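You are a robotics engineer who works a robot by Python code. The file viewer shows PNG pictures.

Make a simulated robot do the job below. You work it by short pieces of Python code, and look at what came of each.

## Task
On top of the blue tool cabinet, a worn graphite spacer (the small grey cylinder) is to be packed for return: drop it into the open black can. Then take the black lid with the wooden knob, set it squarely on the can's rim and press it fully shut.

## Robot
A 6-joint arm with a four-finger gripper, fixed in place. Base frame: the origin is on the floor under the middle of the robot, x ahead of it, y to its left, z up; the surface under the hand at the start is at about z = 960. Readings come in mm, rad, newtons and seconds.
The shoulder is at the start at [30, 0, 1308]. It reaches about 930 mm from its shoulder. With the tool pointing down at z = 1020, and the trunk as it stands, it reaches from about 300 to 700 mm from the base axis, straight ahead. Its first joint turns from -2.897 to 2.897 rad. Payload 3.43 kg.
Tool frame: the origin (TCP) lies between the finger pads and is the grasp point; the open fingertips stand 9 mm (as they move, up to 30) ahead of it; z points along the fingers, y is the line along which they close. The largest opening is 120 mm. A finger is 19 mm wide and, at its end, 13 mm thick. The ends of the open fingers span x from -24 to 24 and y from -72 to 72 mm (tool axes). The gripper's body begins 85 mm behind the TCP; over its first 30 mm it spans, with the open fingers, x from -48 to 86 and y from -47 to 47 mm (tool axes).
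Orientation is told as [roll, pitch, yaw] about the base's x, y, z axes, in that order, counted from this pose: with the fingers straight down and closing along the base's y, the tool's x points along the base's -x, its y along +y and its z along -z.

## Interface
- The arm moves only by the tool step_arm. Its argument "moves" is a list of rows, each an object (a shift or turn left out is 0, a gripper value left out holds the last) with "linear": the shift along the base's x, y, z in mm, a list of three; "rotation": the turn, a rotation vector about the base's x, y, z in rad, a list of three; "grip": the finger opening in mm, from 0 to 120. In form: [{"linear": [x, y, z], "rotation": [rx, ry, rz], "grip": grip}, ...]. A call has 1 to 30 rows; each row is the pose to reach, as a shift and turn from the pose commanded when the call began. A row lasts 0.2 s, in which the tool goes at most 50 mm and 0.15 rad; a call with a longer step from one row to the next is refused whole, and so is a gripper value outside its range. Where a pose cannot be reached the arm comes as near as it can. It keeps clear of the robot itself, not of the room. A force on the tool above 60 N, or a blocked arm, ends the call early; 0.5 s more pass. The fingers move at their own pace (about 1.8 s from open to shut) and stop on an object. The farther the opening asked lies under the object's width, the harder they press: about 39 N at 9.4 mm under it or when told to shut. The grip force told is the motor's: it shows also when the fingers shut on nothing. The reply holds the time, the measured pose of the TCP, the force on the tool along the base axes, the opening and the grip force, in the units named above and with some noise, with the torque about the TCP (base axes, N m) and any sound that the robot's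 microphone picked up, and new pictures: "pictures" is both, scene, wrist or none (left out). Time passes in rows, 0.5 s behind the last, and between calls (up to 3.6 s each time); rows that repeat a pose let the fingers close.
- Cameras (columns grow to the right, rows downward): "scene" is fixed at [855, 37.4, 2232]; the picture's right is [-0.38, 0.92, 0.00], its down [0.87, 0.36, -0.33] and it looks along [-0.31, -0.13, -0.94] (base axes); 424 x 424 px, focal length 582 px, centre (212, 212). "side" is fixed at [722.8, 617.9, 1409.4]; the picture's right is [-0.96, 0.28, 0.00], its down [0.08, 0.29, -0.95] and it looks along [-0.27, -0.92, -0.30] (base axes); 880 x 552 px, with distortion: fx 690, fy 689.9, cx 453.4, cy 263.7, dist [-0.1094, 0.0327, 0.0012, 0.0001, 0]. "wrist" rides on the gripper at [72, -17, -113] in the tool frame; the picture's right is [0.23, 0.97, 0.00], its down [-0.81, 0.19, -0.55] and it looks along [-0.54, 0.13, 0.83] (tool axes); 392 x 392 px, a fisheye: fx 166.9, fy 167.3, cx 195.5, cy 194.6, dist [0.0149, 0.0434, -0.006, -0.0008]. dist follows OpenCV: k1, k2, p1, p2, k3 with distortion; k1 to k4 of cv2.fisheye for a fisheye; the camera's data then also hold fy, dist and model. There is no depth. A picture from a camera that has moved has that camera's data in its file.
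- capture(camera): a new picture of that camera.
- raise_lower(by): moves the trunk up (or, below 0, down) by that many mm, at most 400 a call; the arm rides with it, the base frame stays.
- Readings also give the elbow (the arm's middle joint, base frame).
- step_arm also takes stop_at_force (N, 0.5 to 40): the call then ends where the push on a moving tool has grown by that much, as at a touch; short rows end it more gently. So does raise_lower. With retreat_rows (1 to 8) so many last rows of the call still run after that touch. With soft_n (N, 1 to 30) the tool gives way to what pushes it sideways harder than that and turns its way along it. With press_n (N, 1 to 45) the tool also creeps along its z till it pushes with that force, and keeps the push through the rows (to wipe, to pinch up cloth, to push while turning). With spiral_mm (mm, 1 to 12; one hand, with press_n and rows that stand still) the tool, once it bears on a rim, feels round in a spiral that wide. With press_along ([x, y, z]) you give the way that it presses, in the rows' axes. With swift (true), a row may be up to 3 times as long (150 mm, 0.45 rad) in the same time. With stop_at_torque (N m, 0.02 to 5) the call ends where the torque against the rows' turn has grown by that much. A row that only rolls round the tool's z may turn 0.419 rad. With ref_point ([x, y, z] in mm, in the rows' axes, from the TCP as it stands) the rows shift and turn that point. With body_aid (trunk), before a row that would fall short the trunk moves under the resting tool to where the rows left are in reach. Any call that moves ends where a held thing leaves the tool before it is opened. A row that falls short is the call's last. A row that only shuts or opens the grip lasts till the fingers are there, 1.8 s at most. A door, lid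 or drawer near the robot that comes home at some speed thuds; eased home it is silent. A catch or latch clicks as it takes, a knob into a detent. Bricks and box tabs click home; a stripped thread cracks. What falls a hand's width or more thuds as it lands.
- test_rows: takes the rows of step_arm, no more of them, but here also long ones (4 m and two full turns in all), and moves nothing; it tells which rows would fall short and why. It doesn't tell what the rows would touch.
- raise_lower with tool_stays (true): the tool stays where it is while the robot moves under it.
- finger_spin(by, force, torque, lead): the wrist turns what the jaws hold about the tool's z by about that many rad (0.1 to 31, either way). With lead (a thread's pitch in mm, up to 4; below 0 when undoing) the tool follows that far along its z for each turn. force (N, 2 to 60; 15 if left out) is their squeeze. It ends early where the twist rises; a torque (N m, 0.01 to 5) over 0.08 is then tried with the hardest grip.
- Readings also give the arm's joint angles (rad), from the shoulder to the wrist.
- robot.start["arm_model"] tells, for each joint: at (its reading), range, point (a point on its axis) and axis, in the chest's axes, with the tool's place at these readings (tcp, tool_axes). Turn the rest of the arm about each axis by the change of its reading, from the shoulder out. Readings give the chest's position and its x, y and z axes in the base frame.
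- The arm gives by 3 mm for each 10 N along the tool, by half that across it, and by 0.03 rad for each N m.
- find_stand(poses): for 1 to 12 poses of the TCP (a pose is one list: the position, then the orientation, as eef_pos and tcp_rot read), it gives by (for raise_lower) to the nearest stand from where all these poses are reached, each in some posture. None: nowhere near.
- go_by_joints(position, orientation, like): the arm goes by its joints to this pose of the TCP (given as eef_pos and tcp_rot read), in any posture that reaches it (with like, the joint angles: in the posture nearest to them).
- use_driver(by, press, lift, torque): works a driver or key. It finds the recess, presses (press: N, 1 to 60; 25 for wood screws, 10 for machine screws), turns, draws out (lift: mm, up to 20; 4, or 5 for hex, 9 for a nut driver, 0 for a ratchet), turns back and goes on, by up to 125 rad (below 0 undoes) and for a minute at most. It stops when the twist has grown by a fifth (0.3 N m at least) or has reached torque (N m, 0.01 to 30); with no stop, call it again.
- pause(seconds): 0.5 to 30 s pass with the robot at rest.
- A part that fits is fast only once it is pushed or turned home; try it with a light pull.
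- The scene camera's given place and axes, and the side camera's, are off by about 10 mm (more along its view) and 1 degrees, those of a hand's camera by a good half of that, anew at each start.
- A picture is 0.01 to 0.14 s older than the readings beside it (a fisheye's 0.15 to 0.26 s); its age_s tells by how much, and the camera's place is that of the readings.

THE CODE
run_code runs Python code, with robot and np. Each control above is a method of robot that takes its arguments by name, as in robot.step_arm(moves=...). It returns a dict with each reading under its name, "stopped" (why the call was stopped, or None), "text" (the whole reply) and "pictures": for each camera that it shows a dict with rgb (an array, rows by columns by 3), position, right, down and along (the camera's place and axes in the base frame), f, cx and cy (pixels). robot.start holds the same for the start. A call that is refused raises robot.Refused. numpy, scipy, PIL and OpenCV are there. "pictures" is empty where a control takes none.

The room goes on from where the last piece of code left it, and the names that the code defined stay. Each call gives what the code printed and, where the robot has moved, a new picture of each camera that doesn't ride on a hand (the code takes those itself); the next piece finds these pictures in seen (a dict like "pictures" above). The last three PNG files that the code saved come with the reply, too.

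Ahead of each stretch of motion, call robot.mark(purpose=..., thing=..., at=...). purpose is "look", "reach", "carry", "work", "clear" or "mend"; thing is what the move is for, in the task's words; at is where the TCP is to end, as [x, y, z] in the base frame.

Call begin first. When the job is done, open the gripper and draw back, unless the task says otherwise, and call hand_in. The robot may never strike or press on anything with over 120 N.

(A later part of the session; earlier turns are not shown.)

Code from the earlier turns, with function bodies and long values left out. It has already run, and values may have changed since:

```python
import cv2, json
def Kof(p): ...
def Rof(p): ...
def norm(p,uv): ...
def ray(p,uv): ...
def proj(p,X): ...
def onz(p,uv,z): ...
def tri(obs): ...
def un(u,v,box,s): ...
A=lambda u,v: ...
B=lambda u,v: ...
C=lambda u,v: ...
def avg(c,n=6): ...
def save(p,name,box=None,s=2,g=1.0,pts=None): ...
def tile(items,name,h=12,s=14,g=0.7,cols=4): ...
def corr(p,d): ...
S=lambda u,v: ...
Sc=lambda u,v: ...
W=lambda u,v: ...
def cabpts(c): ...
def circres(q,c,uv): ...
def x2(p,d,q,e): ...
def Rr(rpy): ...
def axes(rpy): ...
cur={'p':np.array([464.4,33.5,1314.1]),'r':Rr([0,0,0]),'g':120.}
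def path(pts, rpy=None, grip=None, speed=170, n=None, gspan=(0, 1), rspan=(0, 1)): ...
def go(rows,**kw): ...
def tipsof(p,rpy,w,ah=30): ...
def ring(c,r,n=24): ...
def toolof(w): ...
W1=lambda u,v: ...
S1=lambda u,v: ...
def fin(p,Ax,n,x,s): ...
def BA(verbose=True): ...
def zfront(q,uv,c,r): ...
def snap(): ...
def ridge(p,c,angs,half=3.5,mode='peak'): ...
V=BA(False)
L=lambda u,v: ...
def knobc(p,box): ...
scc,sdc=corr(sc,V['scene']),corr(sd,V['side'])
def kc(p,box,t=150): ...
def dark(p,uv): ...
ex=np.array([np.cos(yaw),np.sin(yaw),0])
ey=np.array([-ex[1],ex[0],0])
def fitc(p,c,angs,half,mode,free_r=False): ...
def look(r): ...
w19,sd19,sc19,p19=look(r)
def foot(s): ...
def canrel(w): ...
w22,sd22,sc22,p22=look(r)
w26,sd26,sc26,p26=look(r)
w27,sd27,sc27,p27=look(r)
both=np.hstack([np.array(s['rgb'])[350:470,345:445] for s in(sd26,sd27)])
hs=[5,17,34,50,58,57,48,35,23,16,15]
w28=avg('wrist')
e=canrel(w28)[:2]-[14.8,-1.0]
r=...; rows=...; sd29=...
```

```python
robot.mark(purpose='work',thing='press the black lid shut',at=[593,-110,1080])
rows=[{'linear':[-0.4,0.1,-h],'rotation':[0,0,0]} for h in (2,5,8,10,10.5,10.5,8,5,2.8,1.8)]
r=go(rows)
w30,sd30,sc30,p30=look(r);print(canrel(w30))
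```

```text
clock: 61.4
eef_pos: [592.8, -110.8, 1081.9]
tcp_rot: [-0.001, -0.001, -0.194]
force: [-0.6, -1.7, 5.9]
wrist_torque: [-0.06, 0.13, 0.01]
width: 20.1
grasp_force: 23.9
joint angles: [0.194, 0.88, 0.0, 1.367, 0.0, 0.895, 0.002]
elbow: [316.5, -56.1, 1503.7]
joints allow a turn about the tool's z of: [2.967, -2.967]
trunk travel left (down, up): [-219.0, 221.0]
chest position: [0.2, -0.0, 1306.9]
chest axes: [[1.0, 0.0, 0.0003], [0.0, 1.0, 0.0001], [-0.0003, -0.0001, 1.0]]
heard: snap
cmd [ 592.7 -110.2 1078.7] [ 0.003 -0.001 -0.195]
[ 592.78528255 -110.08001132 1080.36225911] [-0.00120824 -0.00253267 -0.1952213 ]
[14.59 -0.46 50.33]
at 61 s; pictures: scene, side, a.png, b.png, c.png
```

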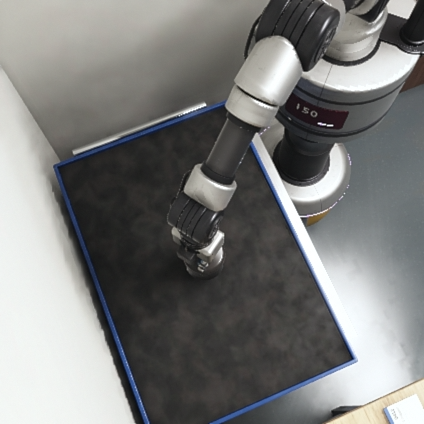

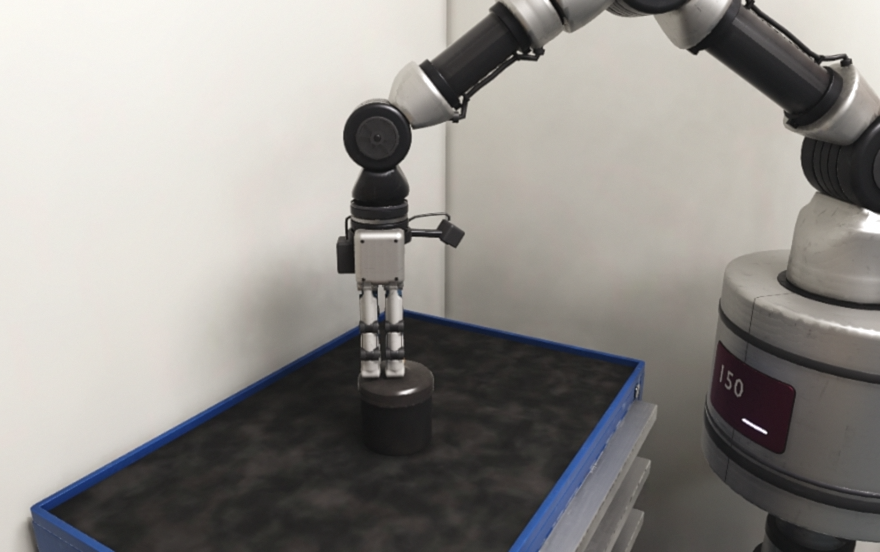

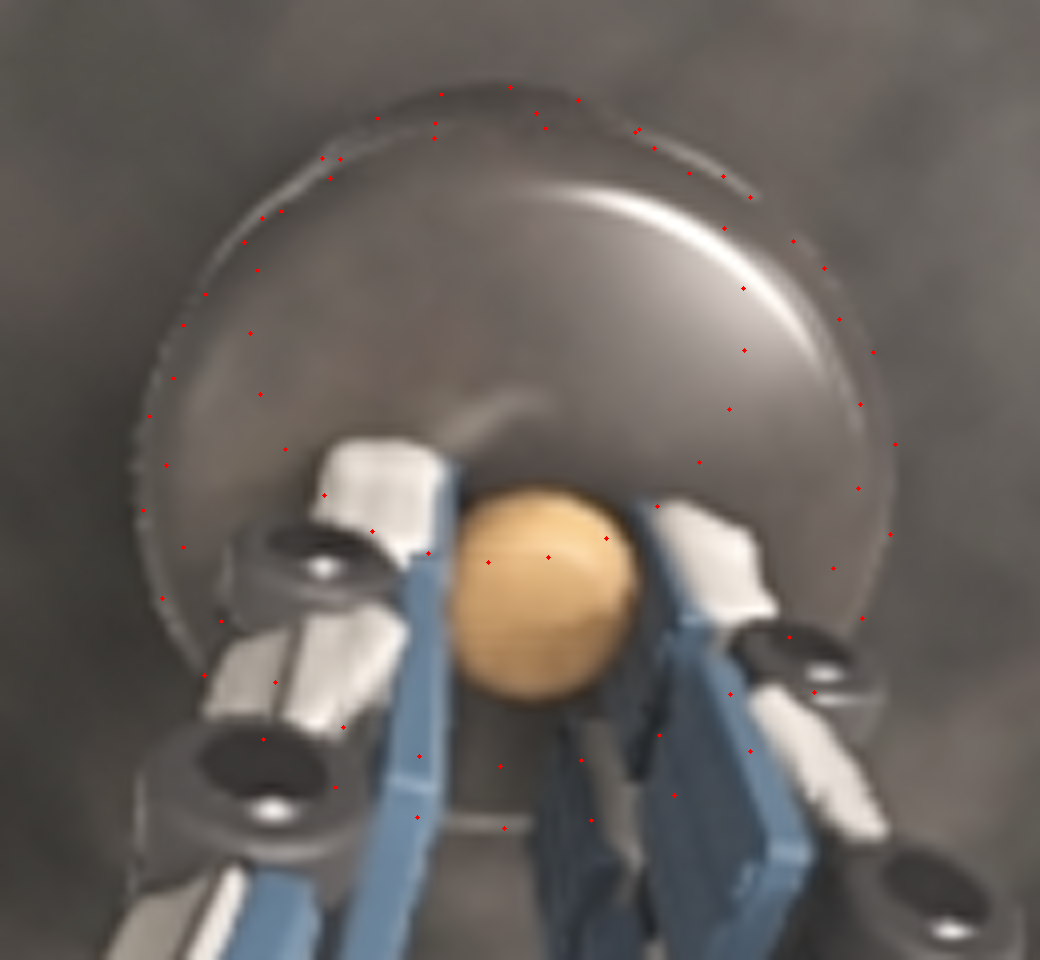

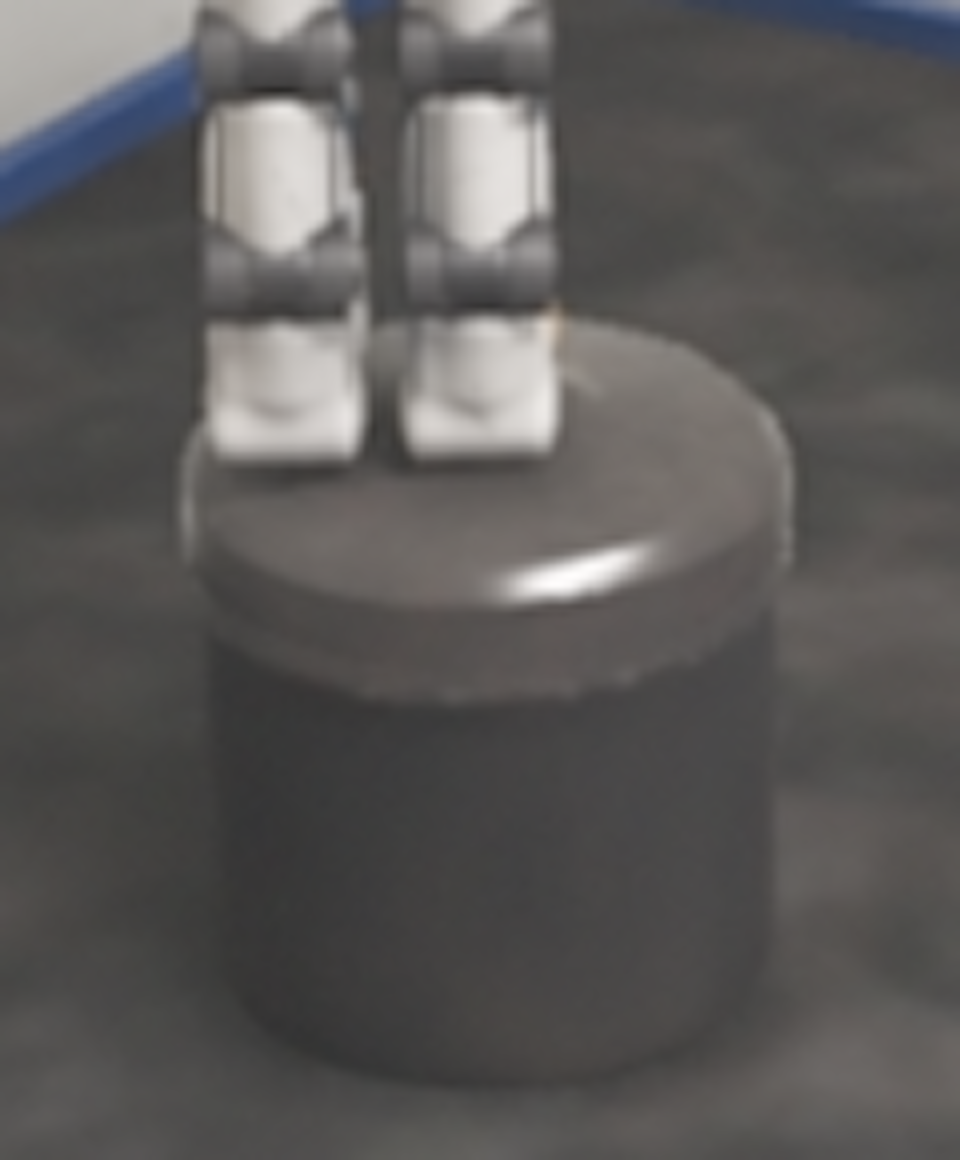

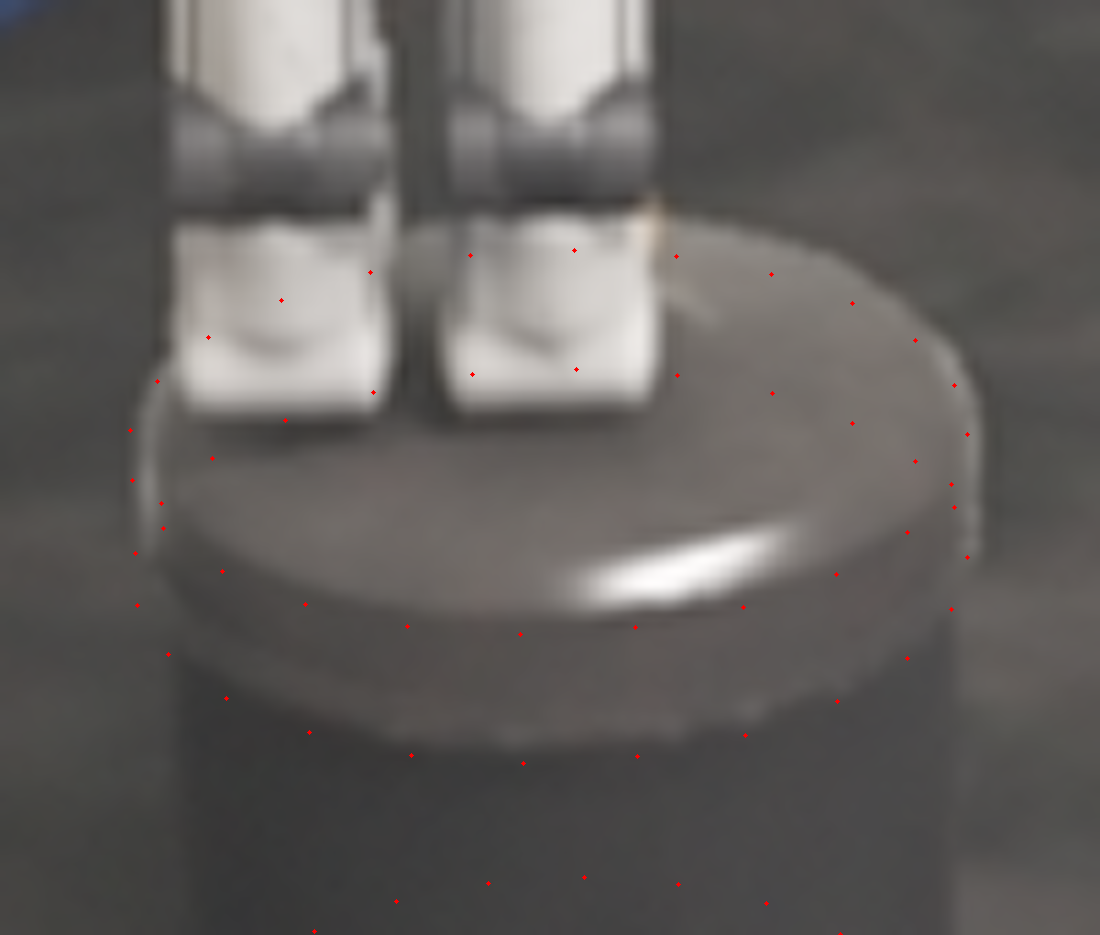

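```python
robot.mark(purpose='clear',thing='black lid',at=[570,-106,1200])
o=cur['p']
rows=[{'linear':[0,0,0],'rotation':[0,0,0],'grip':34}]+path([o+[0,0,60],o+[0,0,85],[570,-106,1200]],grip=70,speed=140,gspan=(.2,1))
r=go(rows)
w31,sd31,sc31=snap()
both=np.hstack([np.array(s['rgb'])[340:470,345:445] for s in(sd30,sd31)])
save(both,'c.png',None,7,.6);save(w31,'a.png',(130,90,280,210),7,.7)
print(tri([(sdc,kc(sd31,(375,345,415,380),110)),(corr(w31,V['wrist']),kc(w31,(190,130,225,175),120))]))
def edge(s,u):
    g=np.array(s['rgb']).mean(2)[400:416,u-3:u+4].mean(1);g=cv2.resize(g[:,None].astype(np.float32),None,fx=1,fy=10,interpolation=cv2.INTER_CUBIC)[:,0]
    return round(400+(np.diff(g).argmin()+1)/10-.5,1)
for n,s in((19,sd19),(22,sd22),(26,sd26),(29,sd29),(30,sd30),(31,sd31)):print(n,[edge(s,u) for u in(378,396,414)],foot(s))
```

```text
clock: 64.3
eef_pos: [569.3, -105.5, 1200.4]
tcp_rot: [-0.001, -0.003, -0.194]
force: [0.2, 0.3, 0.6]
wrist_torque: [-0.05, 0.02, 0.03]
width: 69.9
grasp_force: 0.1
joint angles: [0.195, 0.651, 0.0, 1.401, 0.0, 1.089, 0.0]
elbow: [268.7, -47.2, 1567.8]
joints allow a turn about the tool's z of: [2.967, -2.967]
trunk travel left (down, up): [-219.0, 221.0]
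chest position: [0.6, 0.2, 1307.0]
chest axes: [[1.0, 0.0, 0.0], [0.0, 1.0, 0.0], [0.0, 0.0, 1.0]]
cmd [ 570. -106. 1200.] [ 0.003 -0.001 -0.195]
(array([ 577.6, -107.9, 1062. ]), [array([0., 0.]), array([-0.,  0.])])
19 [np.float64(407.0), np.float64(408.0), np.float64(406.0)] 454.75
22 [np.float64(406.0), np.float64(407.0), np.float64(405.0)] 454.65
26 [np.float64(406.0), np.float64(407.0), np.float64(405.0)] 454.65
29 [np.float64(405.0), np.float64(406.0), np.float64(404.0)] 454.65
30 [np.float64(406.0), np.float64(407.0), np.float64(405.0)] 454.65
31 [np.float64(406.0), np.float64(407.0), np.float64(405.0)] 454.65
at 64 s; pictures: scene, side, c.png, a.png
```

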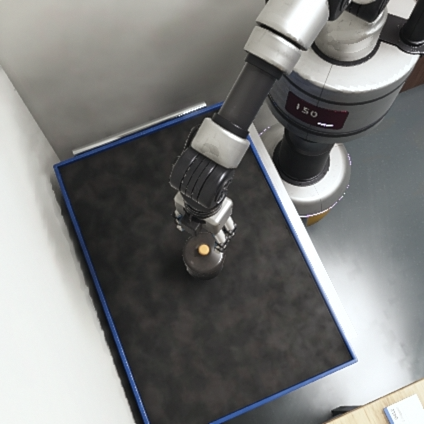

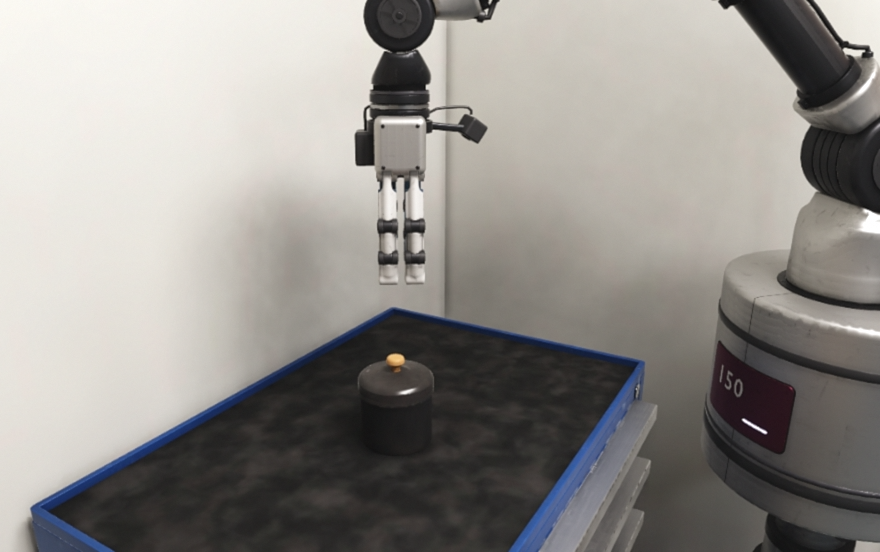

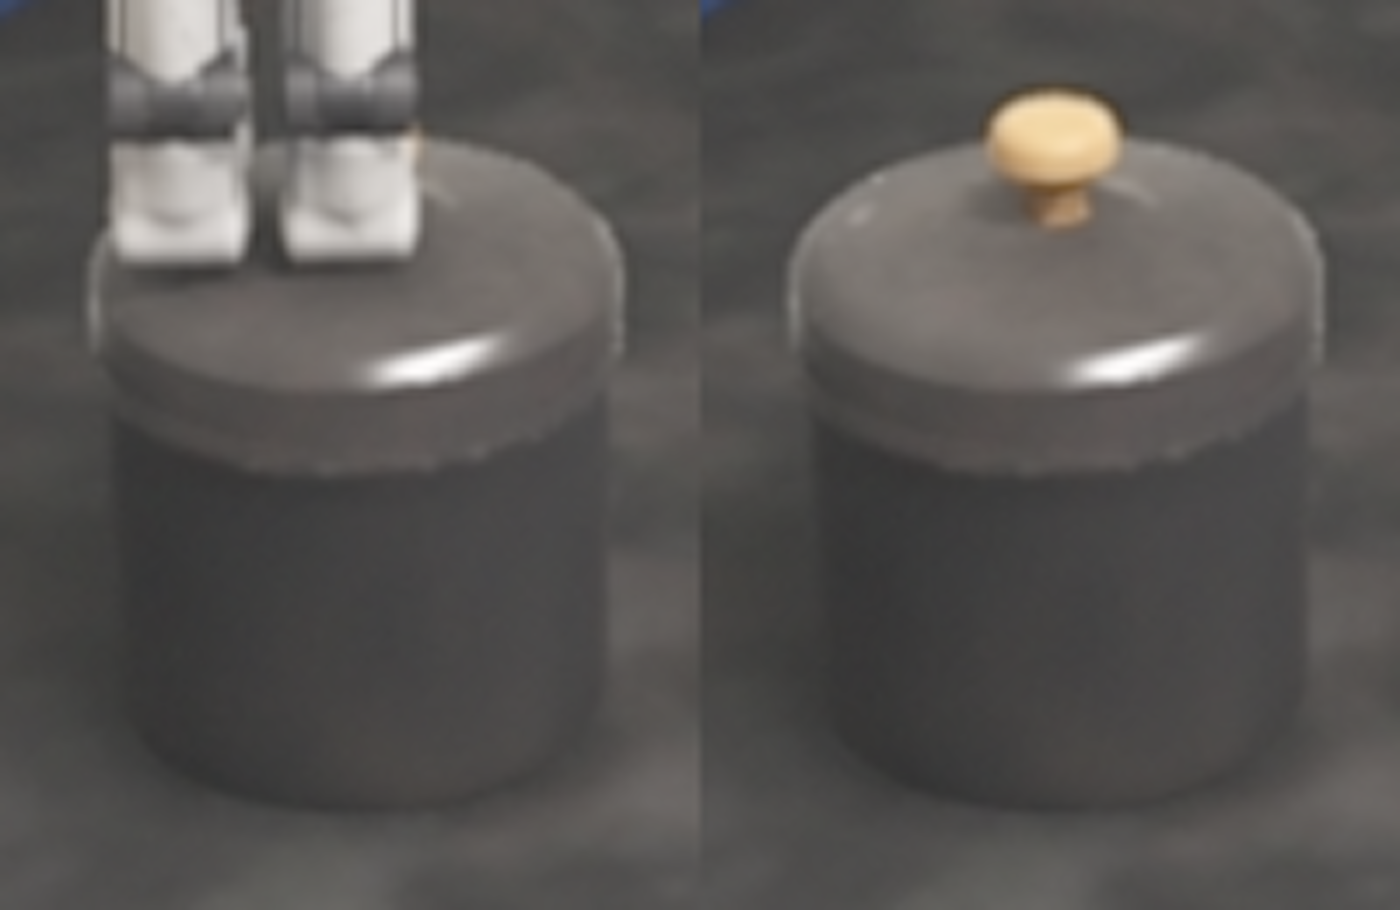

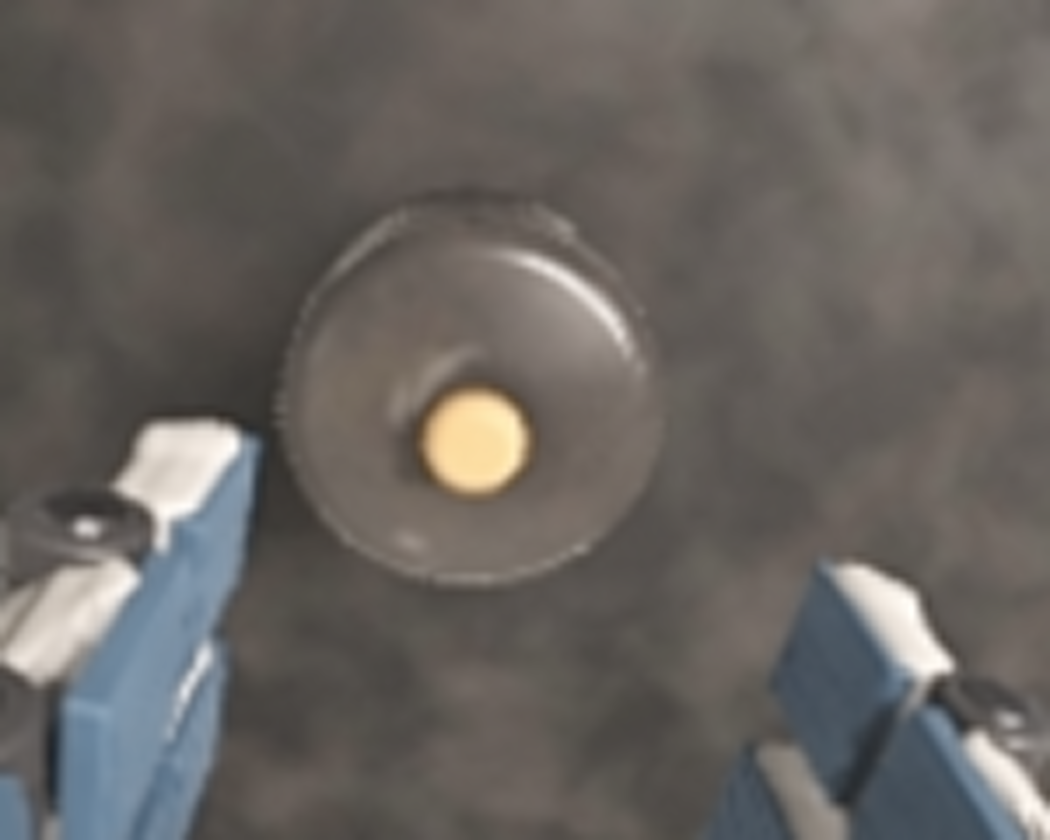

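Request:
hand_in()

```text
Handed in.
```

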